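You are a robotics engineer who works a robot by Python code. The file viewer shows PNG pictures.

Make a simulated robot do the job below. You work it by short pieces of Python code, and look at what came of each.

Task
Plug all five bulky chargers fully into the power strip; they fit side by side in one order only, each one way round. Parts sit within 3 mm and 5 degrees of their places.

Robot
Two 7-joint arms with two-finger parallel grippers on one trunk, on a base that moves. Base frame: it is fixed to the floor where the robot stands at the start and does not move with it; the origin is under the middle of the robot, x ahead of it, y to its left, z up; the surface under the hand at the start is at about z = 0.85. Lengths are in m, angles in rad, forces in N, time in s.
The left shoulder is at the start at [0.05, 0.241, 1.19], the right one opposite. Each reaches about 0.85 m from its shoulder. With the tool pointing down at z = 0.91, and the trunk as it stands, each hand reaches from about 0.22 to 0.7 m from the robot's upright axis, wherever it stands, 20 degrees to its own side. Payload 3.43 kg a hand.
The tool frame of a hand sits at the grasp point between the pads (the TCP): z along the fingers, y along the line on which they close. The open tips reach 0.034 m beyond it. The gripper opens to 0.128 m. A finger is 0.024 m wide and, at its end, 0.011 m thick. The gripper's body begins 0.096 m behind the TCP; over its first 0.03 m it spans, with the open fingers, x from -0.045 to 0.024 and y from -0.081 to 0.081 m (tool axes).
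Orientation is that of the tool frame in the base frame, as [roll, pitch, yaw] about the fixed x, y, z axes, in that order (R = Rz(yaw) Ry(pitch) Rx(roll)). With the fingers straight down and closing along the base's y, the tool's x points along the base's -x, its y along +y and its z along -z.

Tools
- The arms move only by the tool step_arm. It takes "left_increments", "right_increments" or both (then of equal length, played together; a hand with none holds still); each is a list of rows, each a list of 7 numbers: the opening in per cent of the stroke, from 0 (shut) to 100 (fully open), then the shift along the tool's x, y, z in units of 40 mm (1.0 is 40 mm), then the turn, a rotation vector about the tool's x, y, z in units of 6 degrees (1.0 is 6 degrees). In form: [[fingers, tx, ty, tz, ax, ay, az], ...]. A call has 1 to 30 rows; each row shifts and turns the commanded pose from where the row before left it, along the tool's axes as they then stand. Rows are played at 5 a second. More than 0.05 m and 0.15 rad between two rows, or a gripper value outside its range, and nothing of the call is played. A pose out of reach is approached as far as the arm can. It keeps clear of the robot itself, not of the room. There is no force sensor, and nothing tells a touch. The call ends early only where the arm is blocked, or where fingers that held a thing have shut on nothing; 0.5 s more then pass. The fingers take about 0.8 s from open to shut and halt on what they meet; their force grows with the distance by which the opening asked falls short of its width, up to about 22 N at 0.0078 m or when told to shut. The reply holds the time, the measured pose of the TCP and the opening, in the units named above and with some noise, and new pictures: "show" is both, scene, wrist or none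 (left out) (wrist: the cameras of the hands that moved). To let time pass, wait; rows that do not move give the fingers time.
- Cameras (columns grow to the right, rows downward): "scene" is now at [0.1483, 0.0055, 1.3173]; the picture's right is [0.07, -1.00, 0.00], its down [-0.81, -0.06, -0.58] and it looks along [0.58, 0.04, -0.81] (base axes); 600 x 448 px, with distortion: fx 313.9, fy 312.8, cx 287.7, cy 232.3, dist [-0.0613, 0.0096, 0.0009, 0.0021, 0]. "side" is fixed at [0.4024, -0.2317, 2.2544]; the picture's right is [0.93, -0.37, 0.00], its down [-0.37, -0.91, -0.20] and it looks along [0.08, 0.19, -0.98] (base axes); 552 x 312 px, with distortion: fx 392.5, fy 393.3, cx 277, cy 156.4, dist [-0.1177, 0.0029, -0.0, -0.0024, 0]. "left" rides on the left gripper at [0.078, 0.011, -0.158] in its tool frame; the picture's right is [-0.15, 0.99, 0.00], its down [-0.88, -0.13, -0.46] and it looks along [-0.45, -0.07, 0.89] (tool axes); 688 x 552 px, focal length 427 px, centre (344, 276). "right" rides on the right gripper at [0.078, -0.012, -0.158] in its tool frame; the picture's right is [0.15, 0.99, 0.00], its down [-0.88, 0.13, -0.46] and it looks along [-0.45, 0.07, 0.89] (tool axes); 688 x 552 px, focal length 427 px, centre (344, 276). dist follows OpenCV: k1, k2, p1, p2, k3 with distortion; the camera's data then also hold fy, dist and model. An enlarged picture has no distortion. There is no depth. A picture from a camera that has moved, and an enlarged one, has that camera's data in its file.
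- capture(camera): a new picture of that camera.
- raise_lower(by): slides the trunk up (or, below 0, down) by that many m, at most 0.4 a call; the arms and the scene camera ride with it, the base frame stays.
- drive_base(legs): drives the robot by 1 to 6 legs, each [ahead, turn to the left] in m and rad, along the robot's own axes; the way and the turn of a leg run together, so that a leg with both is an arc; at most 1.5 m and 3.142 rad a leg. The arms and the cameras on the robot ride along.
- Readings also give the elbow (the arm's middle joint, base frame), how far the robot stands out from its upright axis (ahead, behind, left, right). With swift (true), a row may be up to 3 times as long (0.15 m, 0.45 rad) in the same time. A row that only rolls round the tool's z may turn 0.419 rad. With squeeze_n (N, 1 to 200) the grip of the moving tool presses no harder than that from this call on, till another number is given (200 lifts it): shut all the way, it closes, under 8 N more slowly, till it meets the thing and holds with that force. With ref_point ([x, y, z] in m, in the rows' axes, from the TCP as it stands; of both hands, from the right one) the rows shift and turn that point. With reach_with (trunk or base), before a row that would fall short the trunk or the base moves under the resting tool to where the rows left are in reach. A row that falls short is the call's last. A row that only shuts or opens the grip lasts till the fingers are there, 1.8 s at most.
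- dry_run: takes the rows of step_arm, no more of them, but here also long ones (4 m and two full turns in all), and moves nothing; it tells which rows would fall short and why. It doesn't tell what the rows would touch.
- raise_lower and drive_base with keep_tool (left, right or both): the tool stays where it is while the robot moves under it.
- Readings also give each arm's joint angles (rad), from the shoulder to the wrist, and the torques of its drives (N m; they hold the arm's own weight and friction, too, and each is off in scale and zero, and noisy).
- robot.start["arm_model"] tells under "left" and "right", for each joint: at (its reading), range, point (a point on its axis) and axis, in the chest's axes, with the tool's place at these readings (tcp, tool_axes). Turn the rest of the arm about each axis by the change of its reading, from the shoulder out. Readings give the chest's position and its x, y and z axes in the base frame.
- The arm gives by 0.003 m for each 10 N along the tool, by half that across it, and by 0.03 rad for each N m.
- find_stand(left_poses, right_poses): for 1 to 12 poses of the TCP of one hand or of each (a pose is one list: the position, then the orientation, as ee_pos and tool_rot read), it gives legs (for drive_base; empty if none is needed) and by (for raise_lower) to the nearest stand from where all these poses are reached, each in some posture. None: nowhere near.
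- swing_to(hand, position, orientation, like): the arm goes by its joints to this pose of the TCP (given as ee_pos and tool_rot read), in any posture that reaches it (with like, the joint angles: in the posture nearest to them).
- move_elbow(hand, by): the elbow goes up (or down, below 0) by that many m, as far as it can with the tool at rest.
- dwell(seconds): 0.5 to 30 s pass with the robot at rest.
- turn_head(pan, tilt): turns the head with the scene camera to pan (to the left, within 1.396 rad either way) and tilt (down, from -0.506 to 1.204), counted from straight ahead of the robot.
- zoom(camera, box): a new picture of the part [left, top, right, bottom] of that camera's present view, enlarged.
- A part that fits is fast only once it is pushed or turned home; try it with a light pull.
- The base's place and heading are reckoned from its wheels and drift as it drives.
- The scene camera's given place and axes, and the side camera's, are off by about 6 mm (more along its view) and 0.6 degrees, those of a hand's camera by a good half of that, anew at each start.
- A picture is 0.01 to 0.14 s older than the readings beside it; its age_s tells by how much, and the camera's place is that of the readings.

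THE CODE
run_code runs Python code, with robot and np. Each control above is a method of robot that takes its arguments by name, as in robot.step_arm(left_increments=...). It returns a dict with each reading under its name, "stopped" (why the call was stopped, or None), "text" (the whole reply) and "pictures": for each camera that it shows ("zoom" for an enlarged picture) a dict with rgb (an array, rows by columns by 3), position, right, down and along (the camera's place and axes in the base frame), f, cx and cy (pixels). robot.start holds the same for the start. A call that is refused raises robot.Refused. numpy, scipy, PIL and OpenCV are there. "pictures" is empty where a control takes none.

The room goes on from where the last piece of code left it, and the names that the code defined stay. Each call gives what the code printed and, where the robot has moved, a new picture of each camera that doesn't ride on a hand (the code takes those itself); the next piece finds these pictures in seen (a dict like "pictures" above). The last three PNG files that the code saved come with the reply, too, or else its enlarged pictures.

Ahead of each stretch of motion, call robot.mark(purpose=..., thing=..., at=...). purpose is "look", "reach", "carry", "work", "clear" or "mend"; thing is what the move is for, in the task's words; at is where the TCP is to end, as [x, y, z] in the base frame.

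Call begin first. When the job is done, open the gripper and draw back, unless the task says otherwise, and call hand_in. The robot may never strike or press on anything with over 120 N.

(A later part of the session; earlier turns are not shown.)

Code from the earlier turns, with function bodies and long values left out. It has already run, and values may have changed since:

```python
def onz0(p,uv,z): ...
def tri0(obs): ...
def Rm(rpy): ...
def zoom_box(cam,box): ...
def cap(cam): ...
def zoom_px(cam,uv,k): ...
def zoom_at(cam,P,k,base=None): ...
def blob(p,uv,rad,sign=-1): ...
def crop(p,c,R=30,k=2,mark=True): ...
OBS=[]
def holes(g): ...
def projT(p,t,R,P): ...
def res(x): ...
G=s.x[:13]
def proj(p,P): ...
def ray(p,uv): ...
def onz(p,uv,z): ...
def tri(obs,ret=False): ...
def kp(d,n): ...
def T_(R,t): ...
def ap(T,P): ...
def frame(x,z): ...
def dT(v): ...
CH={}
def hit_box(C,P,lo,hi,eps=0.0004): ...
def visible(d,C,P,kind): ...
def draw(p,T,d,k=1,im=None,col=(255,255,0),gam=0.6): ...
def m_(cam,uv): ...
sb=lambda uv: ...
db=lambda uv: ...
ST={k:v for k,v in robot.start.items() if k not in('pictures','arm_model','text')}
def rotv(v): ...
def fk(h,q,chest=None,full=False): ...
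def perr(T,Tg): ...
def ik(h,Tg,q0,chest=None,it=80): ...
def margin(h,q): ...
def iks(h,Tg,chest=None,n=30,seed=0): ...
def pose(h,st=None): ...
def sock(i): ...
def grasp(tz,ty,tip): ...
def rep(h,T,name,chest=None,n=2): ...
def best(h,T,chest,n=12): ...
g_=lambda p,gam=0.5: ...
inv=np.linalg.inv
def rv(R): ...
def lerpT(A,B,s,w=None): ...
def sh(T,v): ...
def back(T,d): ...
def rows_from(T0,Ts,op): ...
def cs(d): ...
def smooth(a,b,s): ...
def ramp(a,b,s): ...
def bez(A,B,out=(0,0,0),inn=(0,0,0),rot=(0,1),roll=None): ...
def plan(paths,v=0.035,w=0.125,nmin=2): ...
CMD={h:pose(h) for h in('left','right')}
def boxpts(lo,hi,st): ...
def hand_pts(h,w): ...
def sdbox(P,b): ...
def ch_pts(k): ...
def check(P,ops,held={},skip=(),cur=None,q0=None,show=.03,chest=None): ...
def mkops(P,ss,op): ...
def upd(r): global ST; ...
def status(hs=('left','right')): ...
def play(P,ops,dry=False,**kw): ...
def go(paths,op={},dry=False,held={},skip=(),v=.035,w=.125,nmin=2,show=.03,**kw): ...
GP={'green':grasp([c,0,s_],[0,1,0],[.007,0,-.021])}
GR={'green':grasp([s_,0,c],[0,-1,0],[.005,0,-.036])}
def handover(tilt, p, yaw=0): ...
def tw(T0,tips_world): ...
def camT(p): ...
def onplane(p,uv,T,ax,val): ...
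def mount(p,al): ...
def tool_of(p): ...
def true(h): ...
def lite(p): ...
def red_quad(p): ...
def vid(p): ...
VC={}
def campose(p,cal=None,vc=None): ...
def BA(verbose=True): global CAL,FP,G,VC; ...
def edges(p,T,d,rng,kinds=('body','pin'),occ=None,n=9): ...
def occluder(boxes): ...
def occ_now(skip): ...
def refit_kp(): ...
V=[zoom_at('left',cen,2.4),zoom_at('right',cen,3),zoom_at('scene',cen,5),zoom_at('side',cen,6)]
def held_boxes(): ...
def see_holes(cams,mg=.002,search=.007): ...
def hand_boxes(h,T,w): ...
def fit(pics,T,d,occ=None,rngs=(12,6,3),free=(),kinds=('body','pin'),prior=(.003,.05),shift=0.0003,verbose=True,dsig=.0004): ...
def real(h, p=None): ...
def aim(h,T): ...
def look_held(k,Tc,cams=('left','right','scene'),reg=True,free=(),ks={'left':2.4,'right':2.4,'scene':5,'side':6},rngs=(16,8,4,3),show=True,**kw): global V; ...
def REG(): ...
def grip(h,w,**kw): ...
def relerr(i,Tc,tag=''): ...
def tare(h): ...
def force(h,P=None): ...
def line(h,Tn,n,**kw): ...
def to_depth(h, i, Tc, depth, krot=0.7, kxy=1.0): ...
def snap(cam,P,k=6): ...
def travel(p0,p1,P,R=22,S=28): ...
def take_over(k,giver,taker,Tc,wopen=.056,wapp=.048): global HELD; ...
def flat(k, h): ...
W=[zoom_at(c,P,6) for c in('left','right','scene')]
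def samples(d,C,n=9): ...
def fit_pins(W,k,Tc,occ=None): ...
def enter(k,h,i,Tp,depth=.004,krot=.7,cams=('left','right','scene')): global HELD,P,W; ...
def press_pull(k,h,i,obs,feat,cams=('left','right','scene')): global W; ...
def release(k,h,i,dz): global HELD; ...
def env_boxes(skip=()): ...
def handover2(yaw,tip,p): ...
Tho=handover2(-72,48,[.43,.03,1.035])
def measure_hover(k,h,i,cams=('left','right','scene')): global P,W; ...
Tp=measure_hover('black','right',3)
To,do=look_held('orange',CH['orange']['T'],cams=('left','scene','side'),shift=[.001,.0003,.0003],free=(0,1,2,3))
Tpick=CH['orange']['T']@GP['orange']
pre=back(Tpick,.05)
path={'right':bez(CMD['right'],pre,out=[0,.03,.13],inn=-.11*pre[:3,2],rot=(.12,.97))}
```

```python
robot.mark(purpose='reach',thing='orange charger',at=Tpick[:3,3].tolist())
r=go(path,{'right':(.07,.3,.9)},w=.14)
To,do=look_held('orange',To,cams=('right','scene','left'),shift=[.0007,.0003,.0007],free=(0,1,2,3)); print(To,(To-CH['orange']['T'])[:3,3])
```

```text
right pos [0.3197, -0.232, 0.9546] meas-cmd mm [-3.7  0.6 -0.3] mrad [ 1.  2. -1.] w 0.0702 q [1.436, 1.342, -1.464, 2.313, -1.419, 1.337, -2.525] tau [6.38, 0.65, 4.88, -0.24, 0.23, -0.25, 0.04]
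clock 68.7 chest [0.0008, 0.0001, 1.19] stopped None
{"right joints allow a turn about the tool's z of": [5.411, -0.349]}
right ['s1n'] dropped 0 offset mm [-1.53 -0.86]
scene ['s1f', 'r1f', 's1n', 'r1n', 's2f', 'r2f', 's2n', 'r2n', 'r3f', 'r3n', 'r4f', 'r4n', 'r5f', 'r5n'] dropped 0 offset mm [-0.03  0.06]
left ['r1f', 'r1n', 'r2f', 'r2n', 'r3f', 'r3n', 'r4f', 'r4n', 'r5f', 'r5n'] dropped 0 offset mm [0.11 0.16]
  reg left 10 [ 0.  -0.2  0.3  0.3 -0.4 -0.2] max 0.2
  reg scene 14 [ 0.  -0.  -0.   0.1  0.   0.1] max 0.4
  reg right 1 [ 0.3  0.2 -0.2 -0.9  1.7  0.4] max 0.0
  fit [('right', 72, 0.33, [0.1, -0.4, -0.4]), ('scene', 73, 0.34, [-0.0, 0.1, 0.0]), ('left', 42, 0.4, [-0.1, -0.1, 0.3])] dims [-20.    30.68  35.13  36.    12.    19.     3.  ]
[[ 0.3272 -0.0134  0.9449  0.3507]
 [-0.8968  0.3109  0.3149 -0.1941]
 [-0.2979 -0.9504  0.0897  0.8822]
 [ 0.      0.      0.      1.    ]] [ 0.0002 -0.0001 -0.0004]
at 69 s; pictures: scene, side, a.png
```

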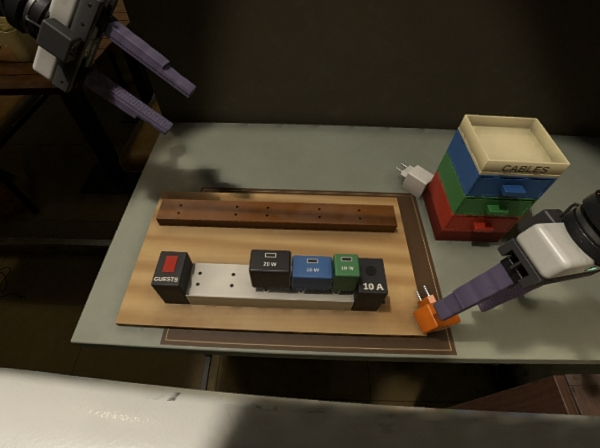

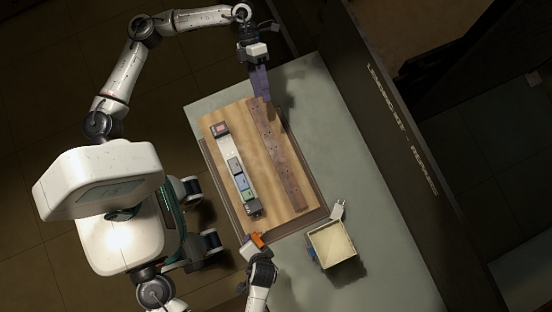

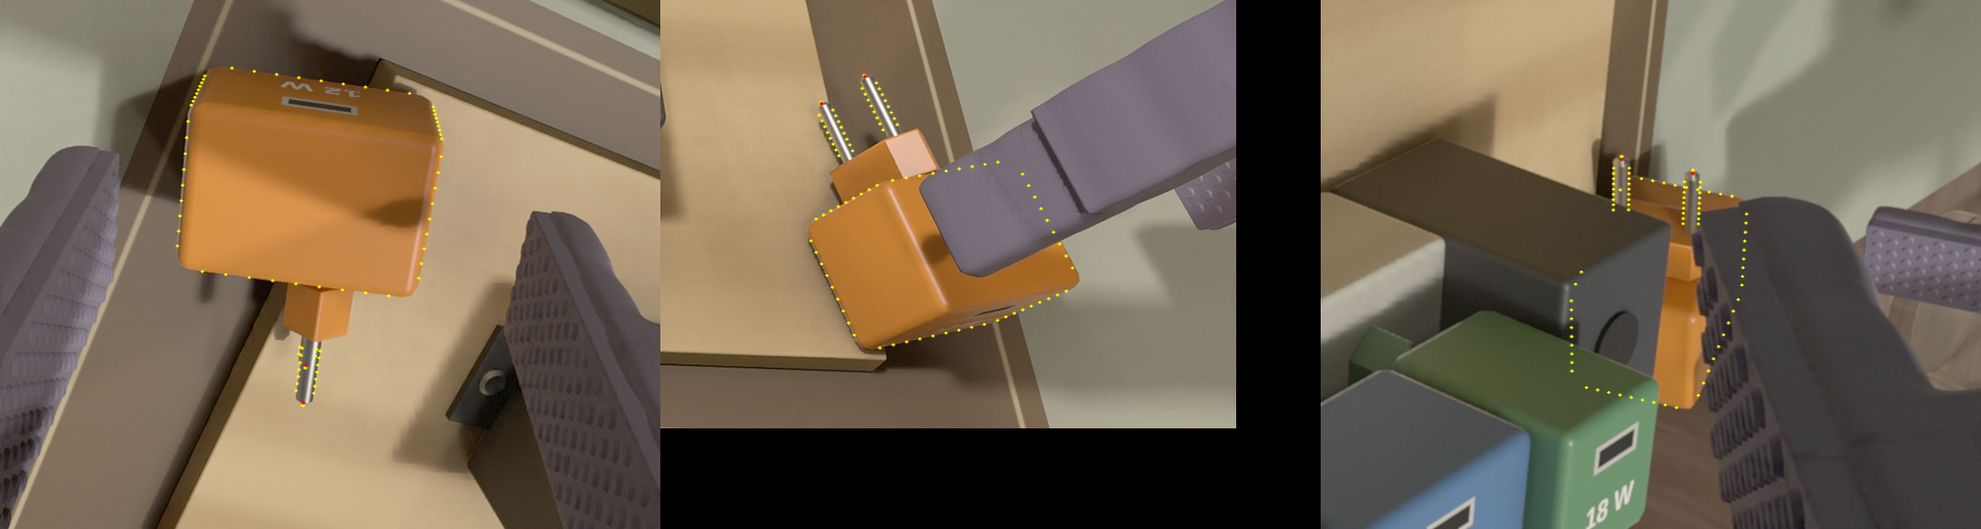

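```python
CH['orange']={'T':To,'d':do}; GP['orange']=grasp([0,1,0],[-1,0,0],[.0053,.004,-.029]); Tpick=To@GP['orange']
r=go({'right':bez(CMD['right'],aim('right',Tpick))},{'right':(.065,0,.3)},v=.018)
To2,_=look_held('orange',To,cams=('right','scene','left'),shift=[.001,.0003,.001])
Tl,_,_=fit(V[:1],To2,do,occ_now(['orange']),rngs=(14,6,3),prior=(.002,.005),shift=1e-5)
e=perr(GP['orange'],inv(Tl)@real('right'))*1000; print('grip error',e.round(1),'moved',(To2-To)[:3,3]*1000)
cpx=proj(V[0],ap(To2,[.005,-.018,-.03]))[0].astype(int); col=V[0]['rgb'][cpx[1],cpx[0]].astype(int); print(col)
if np.abs(e[:3]).max()<2.5 and np.abs((To2-To)[:3,3]).max()<.001 and not ST['stopped'] and col[0]>3*col[2]:
    r=grip('right',0); HELD={'right':('orange',inv(GP['orange']))}
for sl in(0,10,15,20):
    c,s_=cs(sl); g=grasp([s_,0,c],[0,-1,0],[.007,0,-.021]); Lt=Tho@g
    Ls=[back(Lt,.06),Lt,sh(sock(2)@g,[0,0,.06]),sock(2)@g]; q=np.array(ST['left_joint angles']); T0=CMD['left']
    for T in Ls:
        for s in np.linspace(.1,1,10): q,e=ik('left',lerpT(T0,T,s),q)
        T0=T
    print(sl,q.round(2),robot.dry_run(left_increments=rows_from(CMD['left'],Ls+[Ls[-1]@dT([0,0,0,0,0,-.15])],.05))['text'])
```

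```text
right pos [0.3255, -0.2164, 0.905] meas-cmd mm [-2.1  1.2 -0.8] mrad [-1.  4. -6.] w 0.0654 q [1.403, 1.278, -1.613, 2.292, -1.557, 1.196, -2.496] tau [7.12, 1.77, 5.07, 0.77, 0.26, -0.24, -0.04]
clock 70.2 chest [0.0003, -0.0003, 1.1878] stopped None
{"right joints allow a turn about the tool's z of": [5.411, -0.349]}
scene ['s1f', 'r1f', 's1n', 'r1n', 's2f', 'r2f', 's2n', 'r2n', 'r3f', 'r3n', 'r4f', 'r4n', 'r5f', 'r5n'] dropped 0 offset mm [-0.01 -0.  ]
left ['r1f', 'r1n', 'r2f', 'r2n', 'r3f', 'r3n', 'r4f', 'r4n', 'r5f', 'r5n'] dropped 0 offset mm [0.15 0.23]
  reg scene 14 [-0.  -0.   0.  -0.1  0.1  0.1] max 0.4
  reg left 10 [ 0.  -0.2  0.3  0.3 -0.5 -0.1] max 0.2
  fit [('right', 65, 0.14, [-0.3, -0.1, -0.4]), ('scene', 55, 0.23, [0.0, 0.0, 0.0]), ('left', 37, 0.31, [0.1, -0.1, 0.2])] dims [-20.    30.68  35.13  36.    12.    19.     3.  ]
  fit [('right', 65, 0.12, [-0.0, -0.0, -0.0])] dims [-20.    30.68  35.13  36.    12.    19.     3.  ]
grip error [-1.9  0.5  0.3  1.3  4.4 -0.3] moved [ 0.1381 -0.3971 -0.2513]
[107  51  11]
right pos [0.3252, -0.2166, 0.906] meas-cmd mm [-2.4  1.   0.2] mrad [ 2.  2. -5.] w 0.0502 q [1.401, 1.285, -1.611, 2.29, -1.552, 1.192, -2.503] tau [7.22, 0.79, 4.94, 0.92, 0.28, -0.28, -0.01]
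clock 71.3 chest [0.0003, -0.0003, 1.1878] stopped None
{"right joints allow a turn about the tool's z of": [5.411, -0.349]}
0 [ 2.26  0.35 -2.29  2.12 -1.14  0.92  2.98] every row is in reach
10 [ 2.08  0.64 -2.13  2.19 -1.33  0.98  2.98] every row is in reach
15 [ 1.97  0.77 -2.04  2.22 -1.39  1.    2.95] every row is in reach
20 [ 1.96  0.85 -2.06  2.23 -1.38  0.93  2.87] every row is in reach
at 71 s; pictures: scene, side, a.png
```

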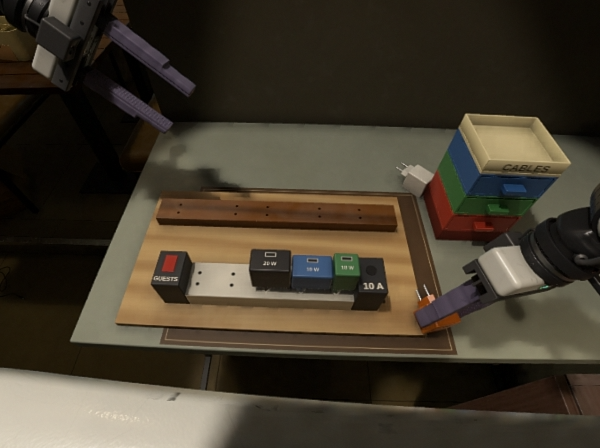

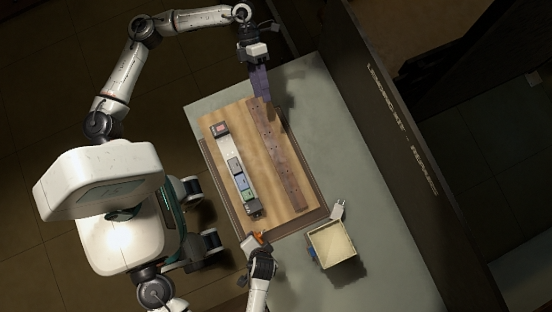

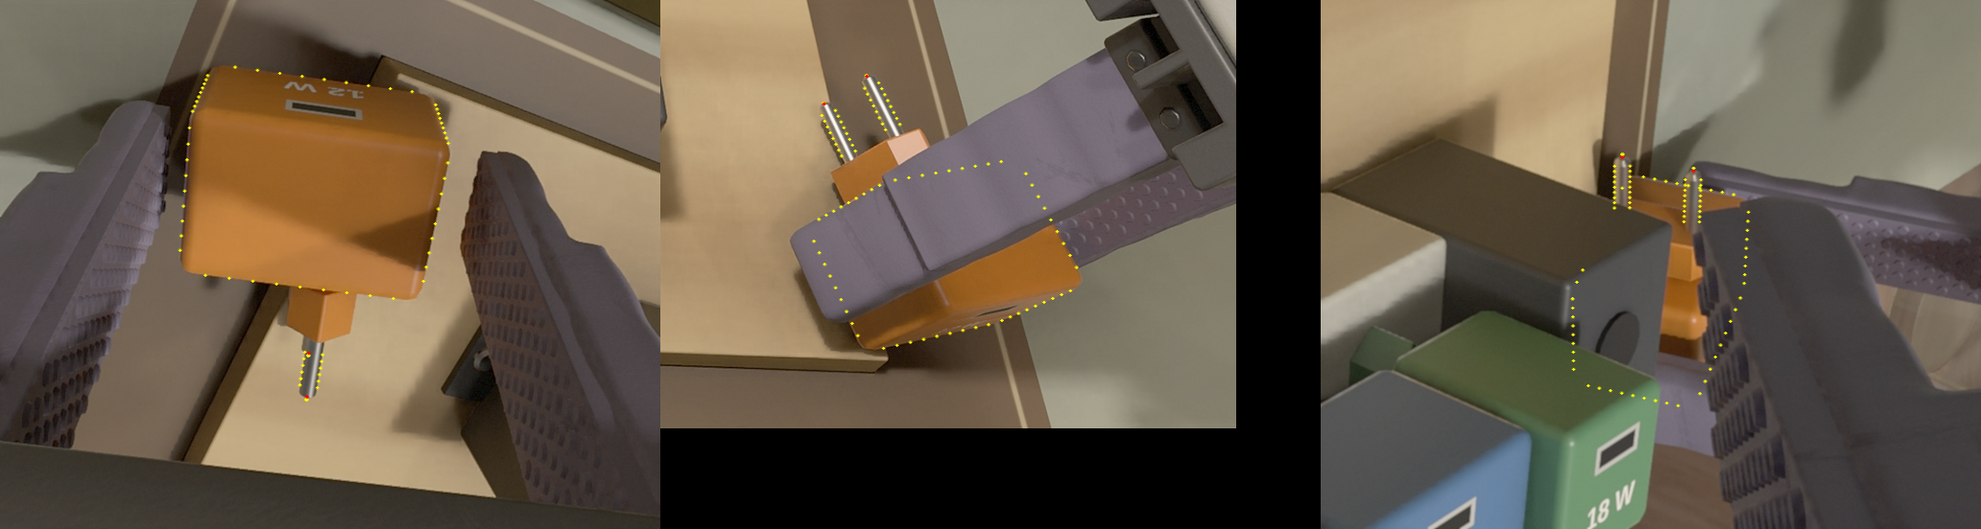

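```python
c,s_=cs(24); GR['orange']=grasp([s_,0,c],[0,-1,0],[.009,0,-.022])
Th=handover2(-72,48,[.43,.03,1.03]); Rg=Th@GP['orange']; Lp=back(Th@GR['orange'],.065)
path={'right':bez(CMD['right'],Rg,out=[0,-.025,.17],inn=[0,-.07,0.01],rot=(.08,1)),'left':bez(CMD['left'],Lp)}
go(path,dry=True,held=HELD,show=.04,w=.14)
robot.mark(purpose='carry',thing='orange charger',at=Rg[:3,3].tolist())
r=go(path,w=.14)
Tc,do=look_held('orange',true('right')@HELD['right'][1],shift=[.0005,.0005,.0003],free=(0,1,2,3))
print('right grip error',(perr(GP['orange'],inv(Tc)@real('right'))*1000).round(1)); print(perr(Th,Tc)*1000)
HELD={'right':('orange',inv(real('right'))@Tc)}
check({'right':[real('right')]*4,'left':[back(Tc@GR['orange'],d) for d in(.03,.02,.01,0)]},{'right':[.0502]*4,'left':[.05]*4},skip=['orange'])
```

```text
rows 16 | right load-table 12@0; right load-board 14@0; right finger-table 24@0; right finger-board 29@0; Lfinger-Rload 31@15; Lfinger-Rfinger 36@15
  q {'right': array([ 1.68,  0.53, -1.54,  1.65, -0.93,  1.14, -0.86]), 'left': array([ 1.67,  0.97, -1.51,  1.69, -0.69,  1.27,  0.78])}
  dry: every row is in reach
right pos [0.4216, 0.0305, 1.0714] meas-cmd mm [-2.9  0.7 -0.3] mrad [ 1. -2. -1.] w 0.0502 q [1.658, 0.534, -1.508, 1.662, -0.963, 1.143, -0.84] tau [13.39, -0.12, 6.62, -0.8, 0.73, -0.49, 0.0]
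left pos [0.434, 0.119, 1.1047] meas-cmd mm [ 0.1 -0.1 -0.5] mrad [-0. -1. -1.] w 0.0571 q [1.648, 0.965, -1.491, 1.696, -0.7, 1.265, 0.789] tau [12.99, -0.16, 6.61, -0.22, 0.64, -0.36, -0.01]
clock 75.1 chest [0.0002, -0.0, 1.1921] stopped None
{"left joints allow a turn about the tool's z of": [4.014, -2.793], "right joints allow a turn about the tool's z of": [4.712, -2.269]}
left ['s1f', 's1n', 's2f', 's2n', 'r2n', 'r3n'] dropped 0 offset mm [-0.57  0.88]
right ['s1f', 'r1f', 's1n', 'r1n'] dropped 0 offset mm [0.1  0.44]
scene ['s1f', 'r1f', 's1n', 'r1n', 's2f', 'r2f', 's2n', 'r2n', 'r3n', 'r4f', 'r4n', 'r5f', 'r5n'] dropped 0 offset mm [-0.06  0.05]
  reg right 4 [-0.2 -0.1 -0.4  0.6  0.   0.2] max 0.2
  reg scene 13 [ 0.  -0.   0.  -0.   0.   0.2] max 0.6
  reg left 6 [ 0.4 -0.4 -0.2  0.6  0.4  1.8] max 0.4
  fit [('left', 30, 0.4, [-0.1, 0.0, 0.2]), ('right', 49, 0.19, [0.2, -0.1, -0.2]), ('scene', 39, 0.4, [-0.0, 0.0, 0.0])] dims [-19.82  30.79  35.49  35.89  12.    19.     3.  ]
right grip error [-0.   0.   0.7 -6.1 -1.2  4.5]
[-2.0757  0.2345  1.4145 -5.23    1.0551 -1.1811]
  rows 4 | Lfinger-Rfinger 7@1
at 75 s; pictures: scene, side, a.png
```

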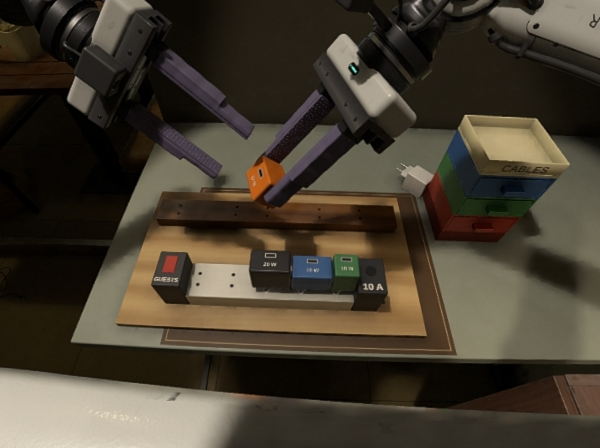

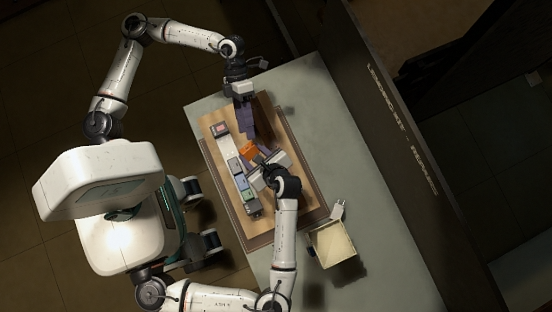

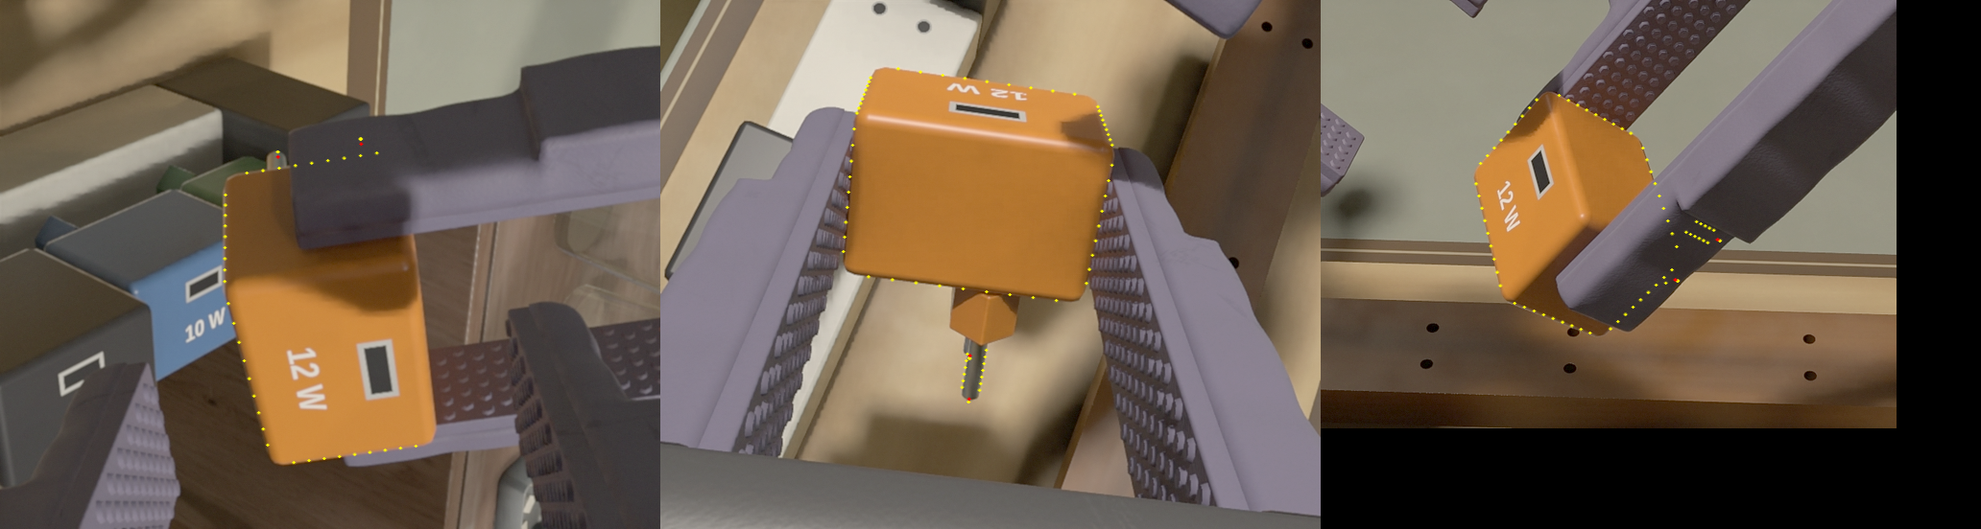

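```python
CH['orange']['d']=do
Tc=take_over('orange','right','left',Tc,wopen=.07,wapp=.05)
for lean in(-8,-12,-16,-20):
    c,s_=cs(lean); g=grasp([c,0,s_],[0,-1,0],[.008,0,-.019]); T=CH['white']['T']@g
    pts=hand_pts('right',.056); Bx=env_boxes()
    print(lean,T[:3,0].round(2),{k:round(sdbox(ap(T,v),Bx['drawers']).min()*1000) for k,v in pts.items()},'wall',{k:round(sdbox(ap(T,v),Bx['wall']).min()*1000) for k,v in pts.items()})
    for bx,tz in[(0,0),(0,-.06),(.04,0),(.06,0),(.06,.035),(.08,0.0)]:
        ch=[bx,0,1.19+tz]; q,e=ik('right',T,[1.5,.3,-1.6,.8,-1.3,1.5,-.5],ch,it=200); J=fk('right',q,ch,True)[1]
        print('   ',bx,tz,q.round(2),round(e,4),'forearm-drawers',round(sdbox(np.linspace(J[3],J[5],30),Bx['drawers']).min()*1000),'elbow',J[3].round(3),'wrist',J[5].round(3))
```

```text
left pos [0.4218, 0.0715, 1.066] meas-cmd mm [ 0.7 -0.3 -0.3] mrad [-1. -1.  0.] w 0.0506 q [1.578, 0.906, -1.524, 1.787, -0.768, 1.1, 0.826] tau [12.36, -0.37, 6.65, -0.28, 0.68, -0.23, -0.03]
clock 76.6 chest [0.0002, 0.0001, 1.1921] stopped None
{"left joints allow a turn about the tool's z of": [4.014, -2.793]}
left ['s1n', 's2f', 's2n'] dropped 0 offset mm [-0.06 -0.71]
right ['s1f', 'r1f', 's1n'] dropped 0 offset mm [-0.07 -0.48]
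scene ['s1f', 'r1f', 's1n', 'r1n', 's2f', 'r2f', 's2n', 'r2n', 'r3n', 'r4f', 'r4n', 'r5f', 'r5n'] dropped 0 offset mm [0.04 0.01]
  reg scene 13 [-0.   0.  -0.1  0.   0.   0.1] max 0.4
  reg right 3 [-0.1  0.3 -0.3 -0.6  0.5 -0.5] max 0.1
  reg left 3 [-0.1  0.4  0.2 -0.5  0.  -1. ] max 0.2
  fit [('left', 43, 0.4, [-0.1, -0.3, 0.1]), ('right', 33, 0.35, [-0.2, 0.1, -0.3]), ('scene', 26, 0.32, [0.1, 0.0, 0.0])] dims [-19.82  30.79  35.49  35.89  12.    19.     3.  ]
taker grip error [-1.2  0.8 -0.3  8.2 -3.   4.6]
left pos [0.422, 0.0712, 1.0662] meas-cmd mm [ 0.9 -0.6 -0.1] mrad [-2. -3.  0.] w 0.0355 q [1.578, 0.906, -1.524, 1.785, -0.768, 1.098, 0.826] tau [11.85, 0.27, 6.29, 0.12, 0.52, -0.08, -0.04]
clock 77.4 chest [0.0002, 0.0001, 1.1921] stopped None
{"left joints allow a turn about the tool's z of": [4.014, -2.793]}
right pos [0.4225, 0.0305, 1.0731] meas-cmd mm [-2.   0.7  1.4] mrad [ 2. -4. -2.] w 0.0704 q [1.66, 0.534, -1.508, 1.662, -0.963, 1.143, -0.84] tau [13.61, 0.69, 6.5, -0.68, 0.56, -0.49, 0.02]
clock 78.2 chest [0.0002, 0.0001, 1.1921] stopped None
{"right joints allow a turn about the tool's z of": [4.712, -2.269]}
left ['s1n', 's2f', 's2n'] dropped 0 offset mm [ 0.08 -0.65]
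right ['s1f', 'r1f', 's1n', 'r1n', 'r3n'] dropped 0 offset mm [-0.17 -0.47]
scene ['s1f', 'r1f', 's1n', 'r1n', 's2f', 'r2f', 's2n', 'r2n', 'r3n', 'r4f', 'r4n', 'r5f', 'r5n'] dropped 0 offset mm [0.   0.02]
  reg scene 13 [-0.   0.  -0.   0.   0.   0.1] max 0.4
  reg right 5 [-0.   0.3 -0.4 -0.5  0.3 -0.5] max 0.2
  reg left 3 [-0.1  0.4  0.2 -0.4 -0.2 -1. ] max 0.2
  fit [('left', 39, 0.29, [0.4, 0.4, 0.5]), ('right', 51, 0.41, [-0.2, -0.2, 0.0]), ('scene', 22, 0.46, [-0.0, -0.0, -0.1])] dims [-19.82  30.79  35.49  35.89  12.    19.     3.  ]
taker grip error [-1.2  0.1 -0.1 -0.8  0.2 -0.9]
-8 [ 0.69  0.71 -0.14] {'finger': 35, 'body': 11, 'cam': 104} wall {'finger': 134, 'body': 94, 'cam': 86}
    0 0 [ 1.54  0.13 -1.77  0.44 -1.48  1.57 -0.49] 0.0 forearm-drawers 108 elbow [ 0.36  -0.261  1.175] wrist [ 0.65  -0.19   1.143]
    0 -0.06 [ 1.64  0.14 -1.76  0.47 -1.46  1.67 -0.48] 0.0 forearm-drawers 96 elbow [ 0.359 -0.266  1.146] wrist [ 0.65  -0.19   1.143]
    0.04 0 [ 1.58  0.35 -1.78  0.92 -1.48  1.55 -0.24] 0.0 forearm-drawers 106 elbow [ 0.388 -0.329  1.188] wrist [ 0.65  -0.19   1.143]
    0.06 0 [ 1.59  0.42 -1.79  1.07 -1.49  1.54 -0.16] 0.0 forearm-drawers 106 elbow [ 0.401 -0.35   1.192] wrist [ 0.65  -0.19   1.143]
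    0.06 0.035 [ 1.53  0.41 -1.8   1.04 -1.51  1.48 -0.17] 0.0 forearm-drawers 109 elbow [ 0.402 -0.346  1.21 ] wrist [ 0.65  -0.19   1.143]
    0.08 0.0 [ 1.6   0.48 -1.78  1.21 -1.5   1.54 -0.09] 0.0 forearm-drawers 106 elbow [ 0.414 -0.368  1.194] wrist [ 0.65  -0.19   1.143]
-12 [ 0.68  0.7  -0.21] {'finger': 35, 'body': 20, 'cam': 116} wall {'finger': 127, 'body': 85, 'cam': 76}
    0 0 [ 1.52  0.01 -1.82  0.25 -1.47  1.62 -0.57] 0.0204 forearm-drawers 112 elbow [ 0.36  -0.226  1.169] wrist [ 0.655 -0.177  1.141]
    0 -0.06 [ 1.61 -0.   -1.79  0.21 -1.48  1.73 -0.6 ] 0.0049 forearm-drawers 100 elbow [ 0.36  -0.22   1.138] wrist [ 0.657 -0.177  1.14 ]
    0.04 0 [ 1.57  0.26 -1.8   0.79 -1.48  1.61 -0.29] 0.0 forearm-drawers 108 elbow [ 0.394 -0.303  1.185] wrist [ 0.663 -0.176  1.14 ]
    0.06 0 [ 1.59  0.35 -1.8   0.96 -1.48  1.6  -0.19] 0.0 forearm-drawers 107 elbow [ 0.408 -0.328  1.19 ] wrist [ 0.663 -0.176  1.14 ]
    0.06 0.035 [ 1.53  0.33 -1.82  0.93 -1.5   1.54 -0.2 ] 0.0 forearm-drawers 111 elbow [ 0.409 -0.323  1.207] wrist [ 0.663 -0.176  1.14 ]
    0.08 0.0 [ 1.6   0.41 -1.8   1.11 -1.48  1.59 -0.11] 0.0 forearm-drawers 107 elbow [ 0.422 -0.348  1.193] wrist [ 0.663 -0.176  1.14 ]
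-16 [ 0.67  0.69 -0.28] {'finger': 35, 'body': 30, 'cam': 127} wall {'finger': 121, 'body': 76, 'cam': 66}
    0 0 [ 1.5  -0.1  -1.93  0.05 -1.39  1.68 -0.65] 0.0253 forearm-drawers 119 elbow [ 0.355 -0.192  1.16 ] wrist [ 0.654 -0.165  1.14 ]
    0 -0.06 [ 1.59 -0.1  -1.88  0.05 -1.43  1.78 -0.67] 0.0229 forearm-drawers 108 elbow [ 0.357 -0.191  1.131] wrist [ 0.656 -0.165  1.139]
    0.04 0 [ 1.55  0.16 -1.82  0.62 -1.48  1.67 -0.36] 0.0001 forearm-drawers 110 elbow [ 0.399 -0.272  1.179] wrist [ 0.676 -0.163  1.135]
    0.06 0 [ 1.57  0.26 -1.82  0.84 -1.48  1.66 -0.24] 0.0 forearm-drawers 108 elbow [ 0.414 -0.303  1.186] wrist [ 0.676 -0.163  1.135]
    0.06 0.035 [ 1.51  0.24 -1.83  0.79 -1.5   1.61 -0.25] 0.0 forearm-drawers 113 elbow [ 0.415 -0.297  1.202] wrist [ 0.676 -0.163  1.135]
    0.08 0.0 [ 1.59  0.34 -1.82  1.   -1.48  1.65 -0.15] 0.0 forearm-drawers 107 elbow [ 0.429 -0.326  1.191] wrist [ 0.676 -0.163  1.135]
-20 [ 0.65  0.67 -0.35] {'finger': 36, 'body': 39, 'cam': 138} wall {'finger': 116, 'body': 68, 'cam': 57}
    0 0 [ 1.49 -0.12 -1.92  0.05 -1.43  1.73 -0.64] 0.0378 forearm-drawers 125 elbow [ 0.354 -0.186  1.16 ] wrist [ 0.652 -0.154  1.138]
    0 -0.06 [ 1.59 -0.12 -1.87  0.05 -1.47  1.82 -0.66] 0.0349 forearm-drawers 113 elbow [ 0.356 -0.185  1.13 ] wrist [ 0.654 -0.153  1.137]
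    0.04 0 [ 1.52  0.01 -1.85  0.34 -1.5   1.74 -0.48] 0.0002 forearm-drawers 114 elbow [ 0.399 -0.226  1.168] wrist [ 0.688 -0.15   1.129]
    0.06 0 [ 1.56  0.17 -1.84  0.68 -1.48  1.72 -0.3 ] 0.0001 forearm-drawers 109 elbow [ 0.419 -0.274  1.18 ] wrist [ 0.688 -0.15   1.129]
    0.06 0.035 [ 1.49  0.14 -1.85  0.62 -1.5   1.67 -0.32] 0.0001 forearm-drawers 116 elbow [ 0.418 -0.265  1.195] wrist [ 0.688 -0.15   1.129]
    0.08 0.0 [ 1.58  0.26 -1.84  0.88 -1.47  1.71 -0.19] 0.0 forearm-drawers 108 elbow [ 0.435 -0.302  1.186] wrist [ 0.688 -0.15   1.129]
at 78 s; pictures: scene, side, a.png
```

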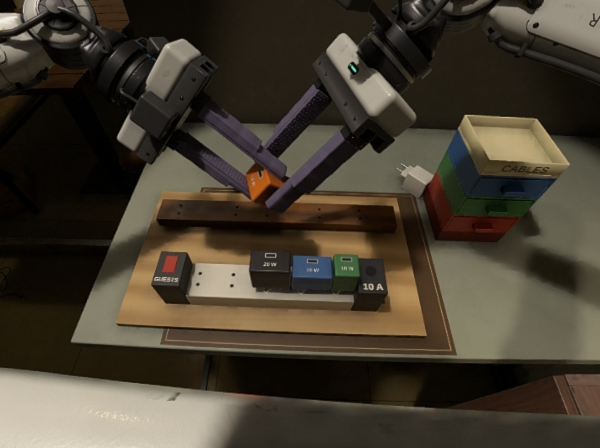

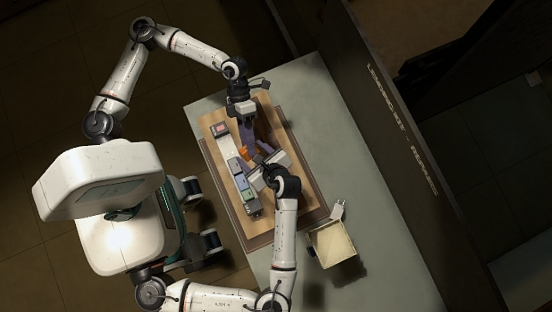

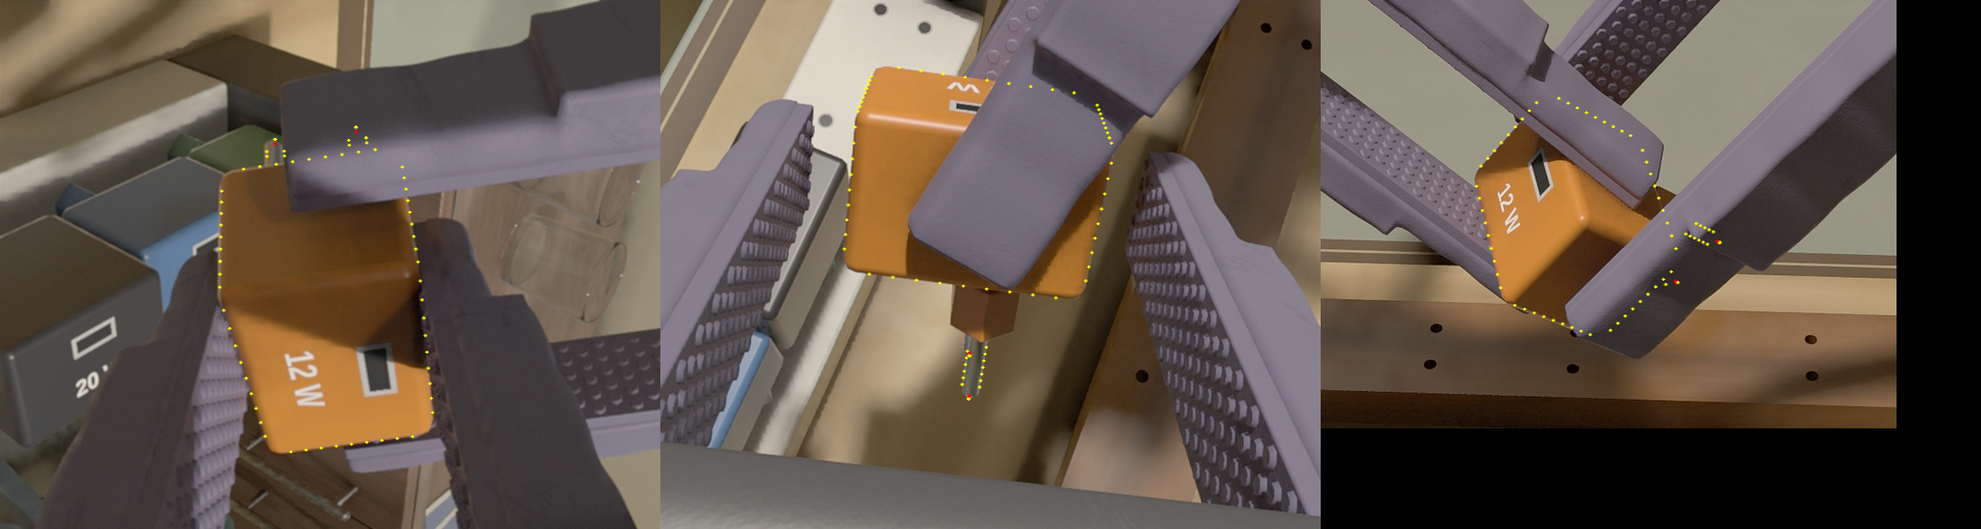

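```python
flat('orange','left')
Lh=sh(sock(2),[0,.0025,.019+.008])@inv(HELD['left'][1])
tz=np.array([-.1,.28,-.95]); tx=np.array([.72,.69,0]); Rw=T_(frame(tx,tz),[.535,-.06,1.075])
path={'right':bez(CMD['right'],Rw,out=-.09*CMD['right'][:3,2],rot=(.2,1)),'left':bez(CMD['left'],Lh,out=[0,.003,-0.003],inn=[0,0.03,.085],rot=(.2,.88))}
go(path,{'right':(.056,.4,1)},dry=True,held=HELD,show=.05,v=.028,w=.14)
print(robot.dry_run(left_increments=rows_from(CMD['left'],[path['left'](s) for s in np.linspace(.1,1,10)]+[sh(Lh,[0,-.0025,-.035])],.0))['text'])
```

```text
rows 16 | left load-black 4@15; Lload-Rfinger 8@0; left load-strip 8@15; Lfinger-Rfinger 15@1; left finger-black 16@15; left finger-strip 44@15; left load-guests 46@14; left load-board 46@15
  q {'right': array([ 1.91,  0.34, -1.8 ,  1.16, -0.96,  1.46,  0.03]), 'left': array([ 1.94,  0.94, -1.97,  2.25, -1.32,  0.96,  2.8 ])}
  dry: every row is in reach
every row is in reach
at 78 s; pictures: scene, side
```

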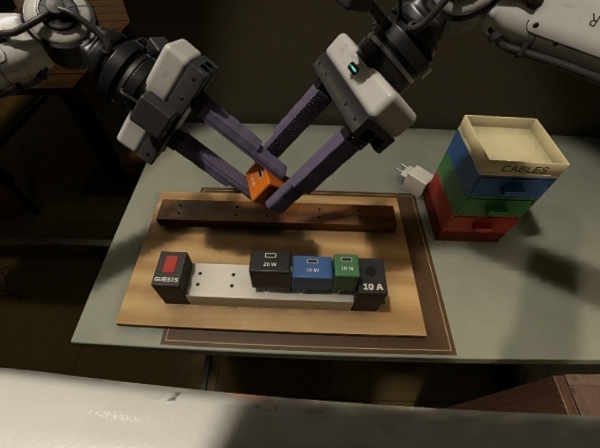

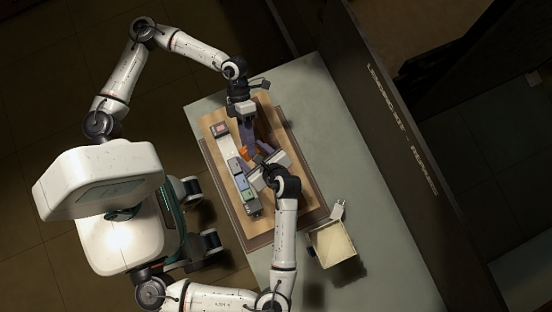

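```python
robot.mark(purpose='carry',thing='orange charger',at=(sock(2)@inv(HELD['left'][1]))[:3,3].tolist())
r=go(path,{'right':(.056,.4,1)},v=.028,w=.14)
Tp=measure_hover('orange','left',2)
```

```text
right pos [0.5335, -0.0604, 1.0768] meas-cmd mm [-1.5 -0.4  1.8] mrad [ 2.  3. -2.] w 0.0552 q [1.909, 0.344, -1.792, 1.166, -0.963, 1.471, 0.037] tau [14.93, -0.08, 5.56, -2.16, 0.37, -0.15, -0.05]
left pos [0.3519, 0.1143, 0.9796] meas-cmd mm [-0.2  1.2 -0.8] mrad [-0.  4.  1.] w 0.0355 q [1.969, 0.941, -1.998, 2.246, -1.304, 0.951, 2.791] tau [10.63, -1.18, 5.8, -0.76, 0.18, -0.32, -0.09]
clock 82.1 chest [0.0002, 0.0002, 1.191] stopped None
{"left joints allow a turn about the tool's z of": [5.76, -0.175], "right joints allow a turn about the tool's z of": [3.316, -3.142]}
left ['r2f', 'r2n', 'r3f', 'r3n', 'r4f', 'r4n', 'r5f', 'r5n'] dropped 0 offset mm [-1.32  0.07]
right ['s1f', 's1n', 's2f', 'r2f', 'r2n', 'r3f', 'r3n', 'r4f', 'r4n'] dropped 0 offset mm [-0.85 -1.12]
scene ['s1n', 'r2f', 'r2n', 'r3f', 'r3n', 'r4f', 'r4n', 'r5f', 'r5n'] dropped 0 offset mm [ 0.05 -0.03]
  reg left 8 [ 0.8 -0.1 -0.3 -0.   0.8  0.9] max 0.2
  reg scene 9 [ 0.2  0.1  0.2  0.2 -0.3 -0.3] max 9.2
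  reg right 9 [-0.3  0.2  0.8 -1.7  1.4  1.9] max 1.6
  fit [('left', 52, 0.46, [-0.1, 0.1, -0.1]), ('right', 27, 0.18, [-0.0, 0.1, 0.1]), ('scene', 24, 0.14, [0.1, -0.2, 0.0])] dims [-19.82  30.79  35.49  35.89  12.    19.     3.  ]
body pin tips vs socket (strip axes) mm [-0.55  2.02  9.18] neck [-0.4   2.   28.18] deg [ 0.07  0.47 -0.26]
by grip pin tips vs socket (strip axes) mm [-0.22  2.12  8.95] neck [-0.22  2.11 27.95] deg [ 0.02  0.   -0.02]
  fit [('left', 11, 0.19, [-0.0, 0.0, -0.0]), ('right', 9, 0.25, [-0.0, -0.0, -0.0]), ('scene', 3, 0.3, [0.0, 0.0, 0.0])] dims [-19.82  30.79  35.49  35.89  12.    19.     3.  ]
pins pin tips vs socket (strip axes) mm [-0.56  2.24  9.05] neck [-0.5   2.23 28.05] deg [ 0.04  0.17 -0.08]
at 82 s; pictures: scene, side, a.png, b.png
```

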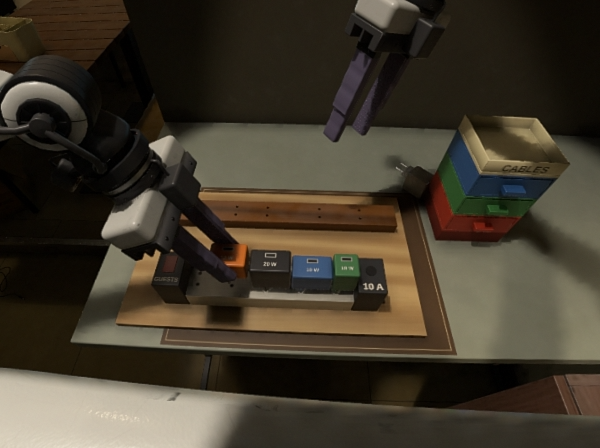

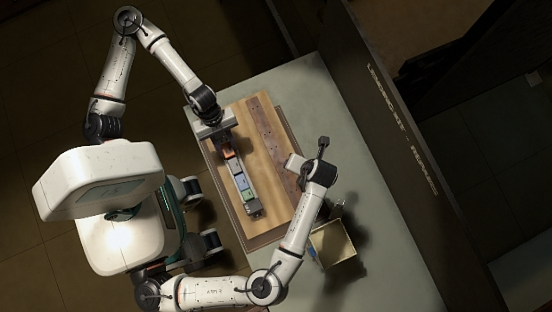

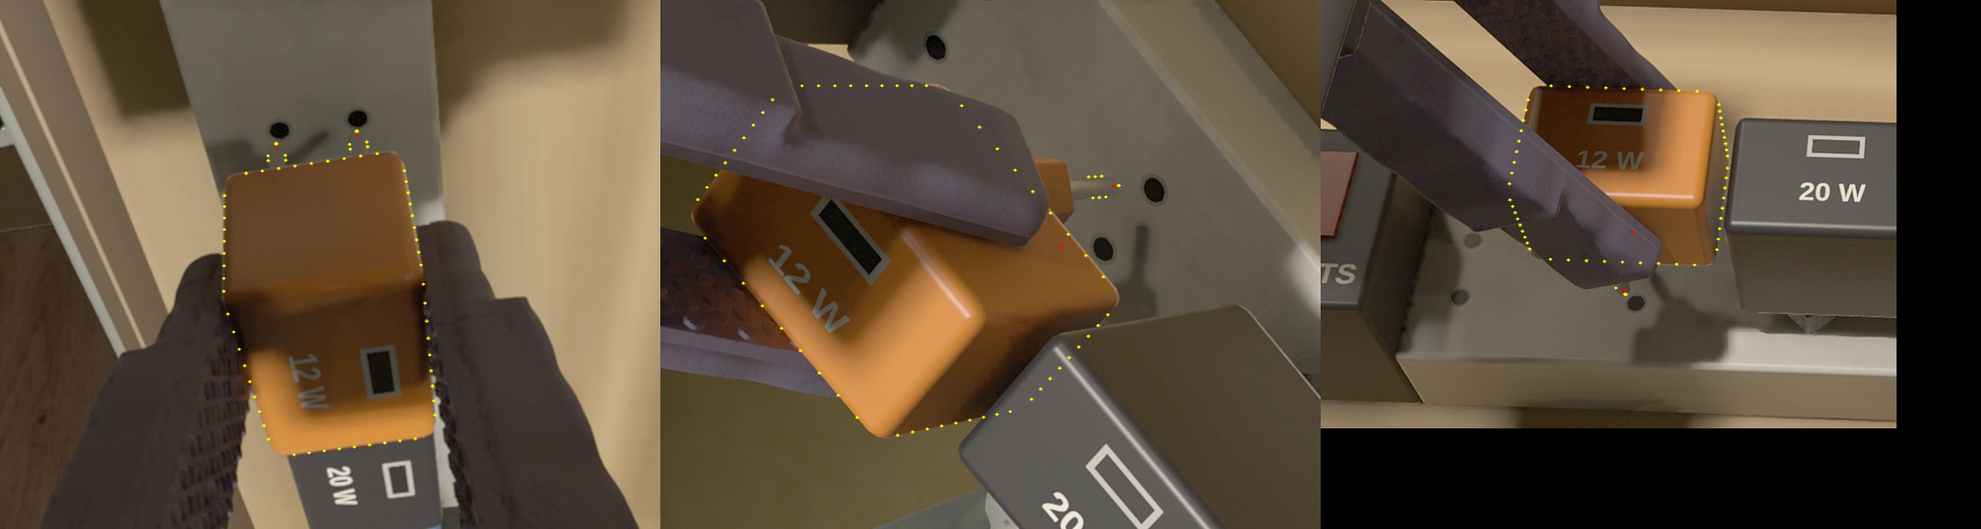

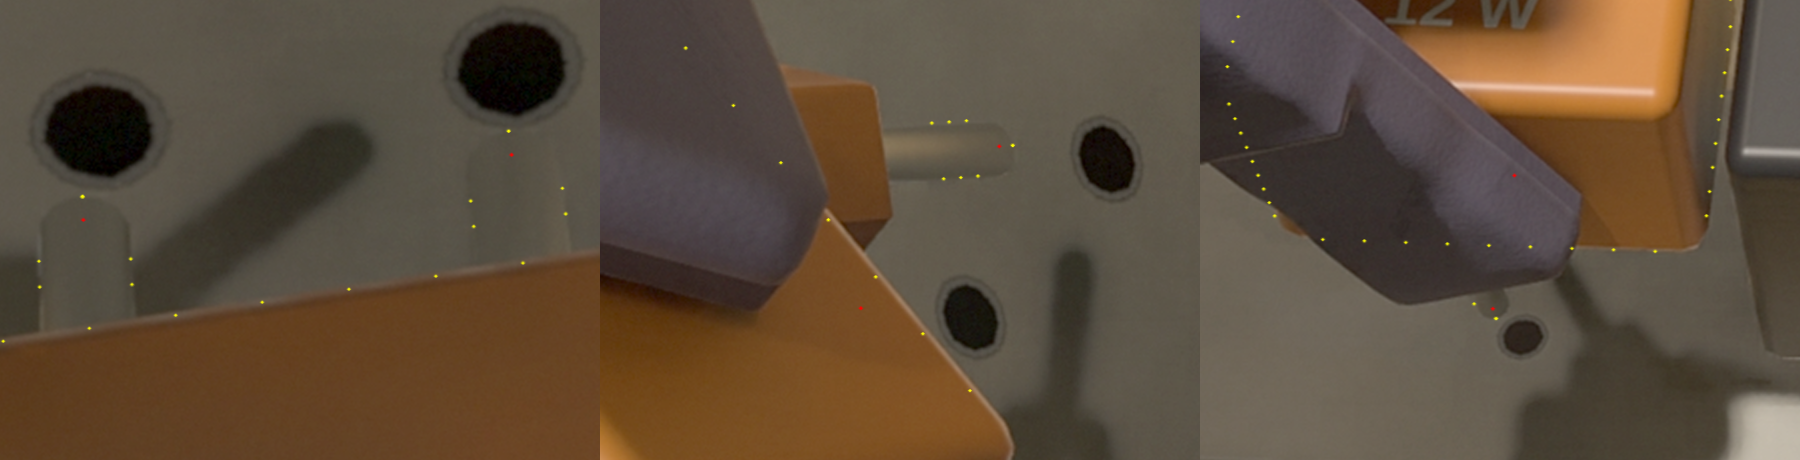

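```python
def add_target(p,names):
    H=holes(G)
    for n in names:
        t,R=campose(p); k=p['f']/((H[n]-t)@R)[2]; u=proj(p,H[n])[0]; c=blob(p,u,.0026*k); print(p['cam'],n,'residual mm',((c-u)/k*1000).round(2))
        OBS.append((lite(p),n,c,.5))
    VC.pop(vid(p),None); REG()
add_target(W[0],['s2f','s2n']); add_target(W[2],['s2n'])
Tp=fit_pins(W,'orange',Tp); e,_=relerr(2,Tp,'pins')
assert abs(e[0]+.0005)<.0005 and abs(e[1]-.0022)<.0005
enter('orange','left',2,Tp)
```

```text
left s2f residual mm [-0.1  -0.13]
left s2n residual mm [-0.11 -0.15]
  reg left 10 [ 1.3 -0.1 -0.4 -0.4 -0.4 -0.4] max 0.2
scene s2n residual mm [0.16 0.  ]
  reg scene 10 [ 0.1  0.1  0.1  0.1 -0.2 -0.1] max 9.7
  fit [('left', 10, 1.07, [0.0, 0.0, -0.0]), ('right', 4, 0.21, [-0.0, -0.0, 0.0]), ('scene', 3, 0.05, [-0.0, -0.0, -0.0])] dims [-19.82  30.79  35.49  35.89  12.    19.     3.  ]
pins pin tips vs socket (strip axes) mm [-0.39  2.79  8.68] neck [-0.35  2.77 27.68] deg [ 0.04  0.11 -0.16]
Traceback (most recent call last):
  File "code64", line 10, in <module>
    assert abs(e[0]+.0005)<.0005 and abs(e[1]-.0022)<.0005
           ^^^^^^^^^^^^^^^^^^^^^^^^^^^^^^^^^^^^^^^^^^^^^^^
AssertionError
at 82 s; pictures: b.png
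```

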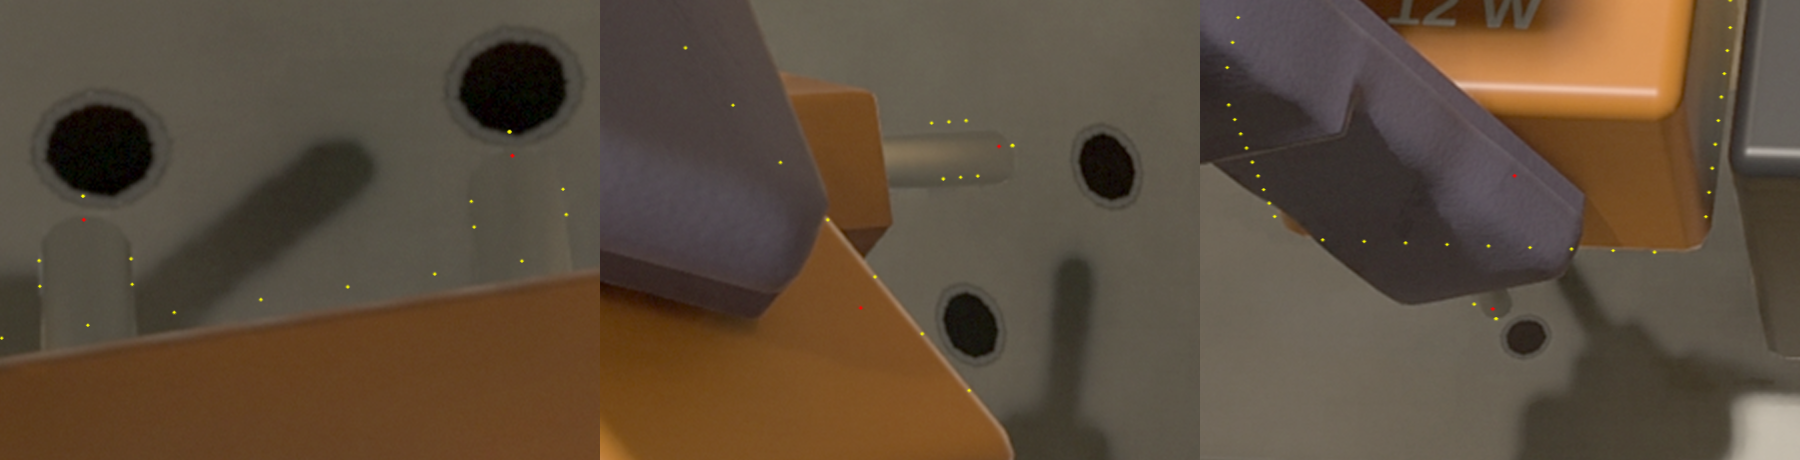

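```python
def set_tips(i,T,e):
    return sh(T,sock(i)[:3,3]+Rm([0,0,G[3]])@np.array(e)/1000-ap(T,[0,0,.019]))
Tp=set_tips(2,Tp,[-.45,2.1,9.1]); relerr(2,Tp)
enter('orange','left',2,Tp)
```

```text
pin tips vs socket (strip axes) mm [-0.45  2.1   9.1 ] neck [-0.41  2.09 28.1 ] deg [ 0.04  0.11 -0.16]
left pos [0.3539, 0.1119, 0.966] meas-cmd mm [ 1.3  0.8 -1.3] mrad [ 2.  6. -1.] w 0.0355 q [1.937, 0.923, -2.016, 2.241, -1.346, 0.923, 2.805] tau [10.51, -1.88, 5.69, -0.59, 0.19, -0.5, -0.07]
clock 83.3 chest [0.0002, 0.0003, 1.191] stopped None
{"left joints allow a turn about the tool's z of": [5.76, -0.175]}
  force by the hand N [ 0.1 -1.3 -1.2]
left ['r2f', 'r2n', 'r3f', 'r3n', 'r4f', 'r4n', 'r5f', 'r5n'] dropped 0 offset mm [-0.72  0.16]
right ['s1f', 'r2f', 'r2n', 'r3f', 'r3n', 'r4f', 'r4n'] dropped 0 offset mm [ 0.05 -0.02]
scene ['s1n', 'r2f', 'r2n', 'r3f', 'r3n', 'r4f', 'r4n', 'r5f', 'r5n'] dropped 0 offset mm [ 0.   -0.06]
  reg right 7 [-0.1  0.2 -0.2  0.1 -0.   0.5] max 0.2
  reg scene 9 [ 0.2  0.2  0.2  0.2 -0.2 -0.5] max 9.7
  reg left 8 [ 0.9 -0.1  0.5  0.6  0.2  0.6] max 0.4
by grip pin tips vs socket (strip axes) mm [ 0.16  0.03 -5.02] neck [ 0.19 -0.02 13.98] deg [ 0.17  0.09 -0.14]
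at 83 s; pictures: scene, side, b.png
```

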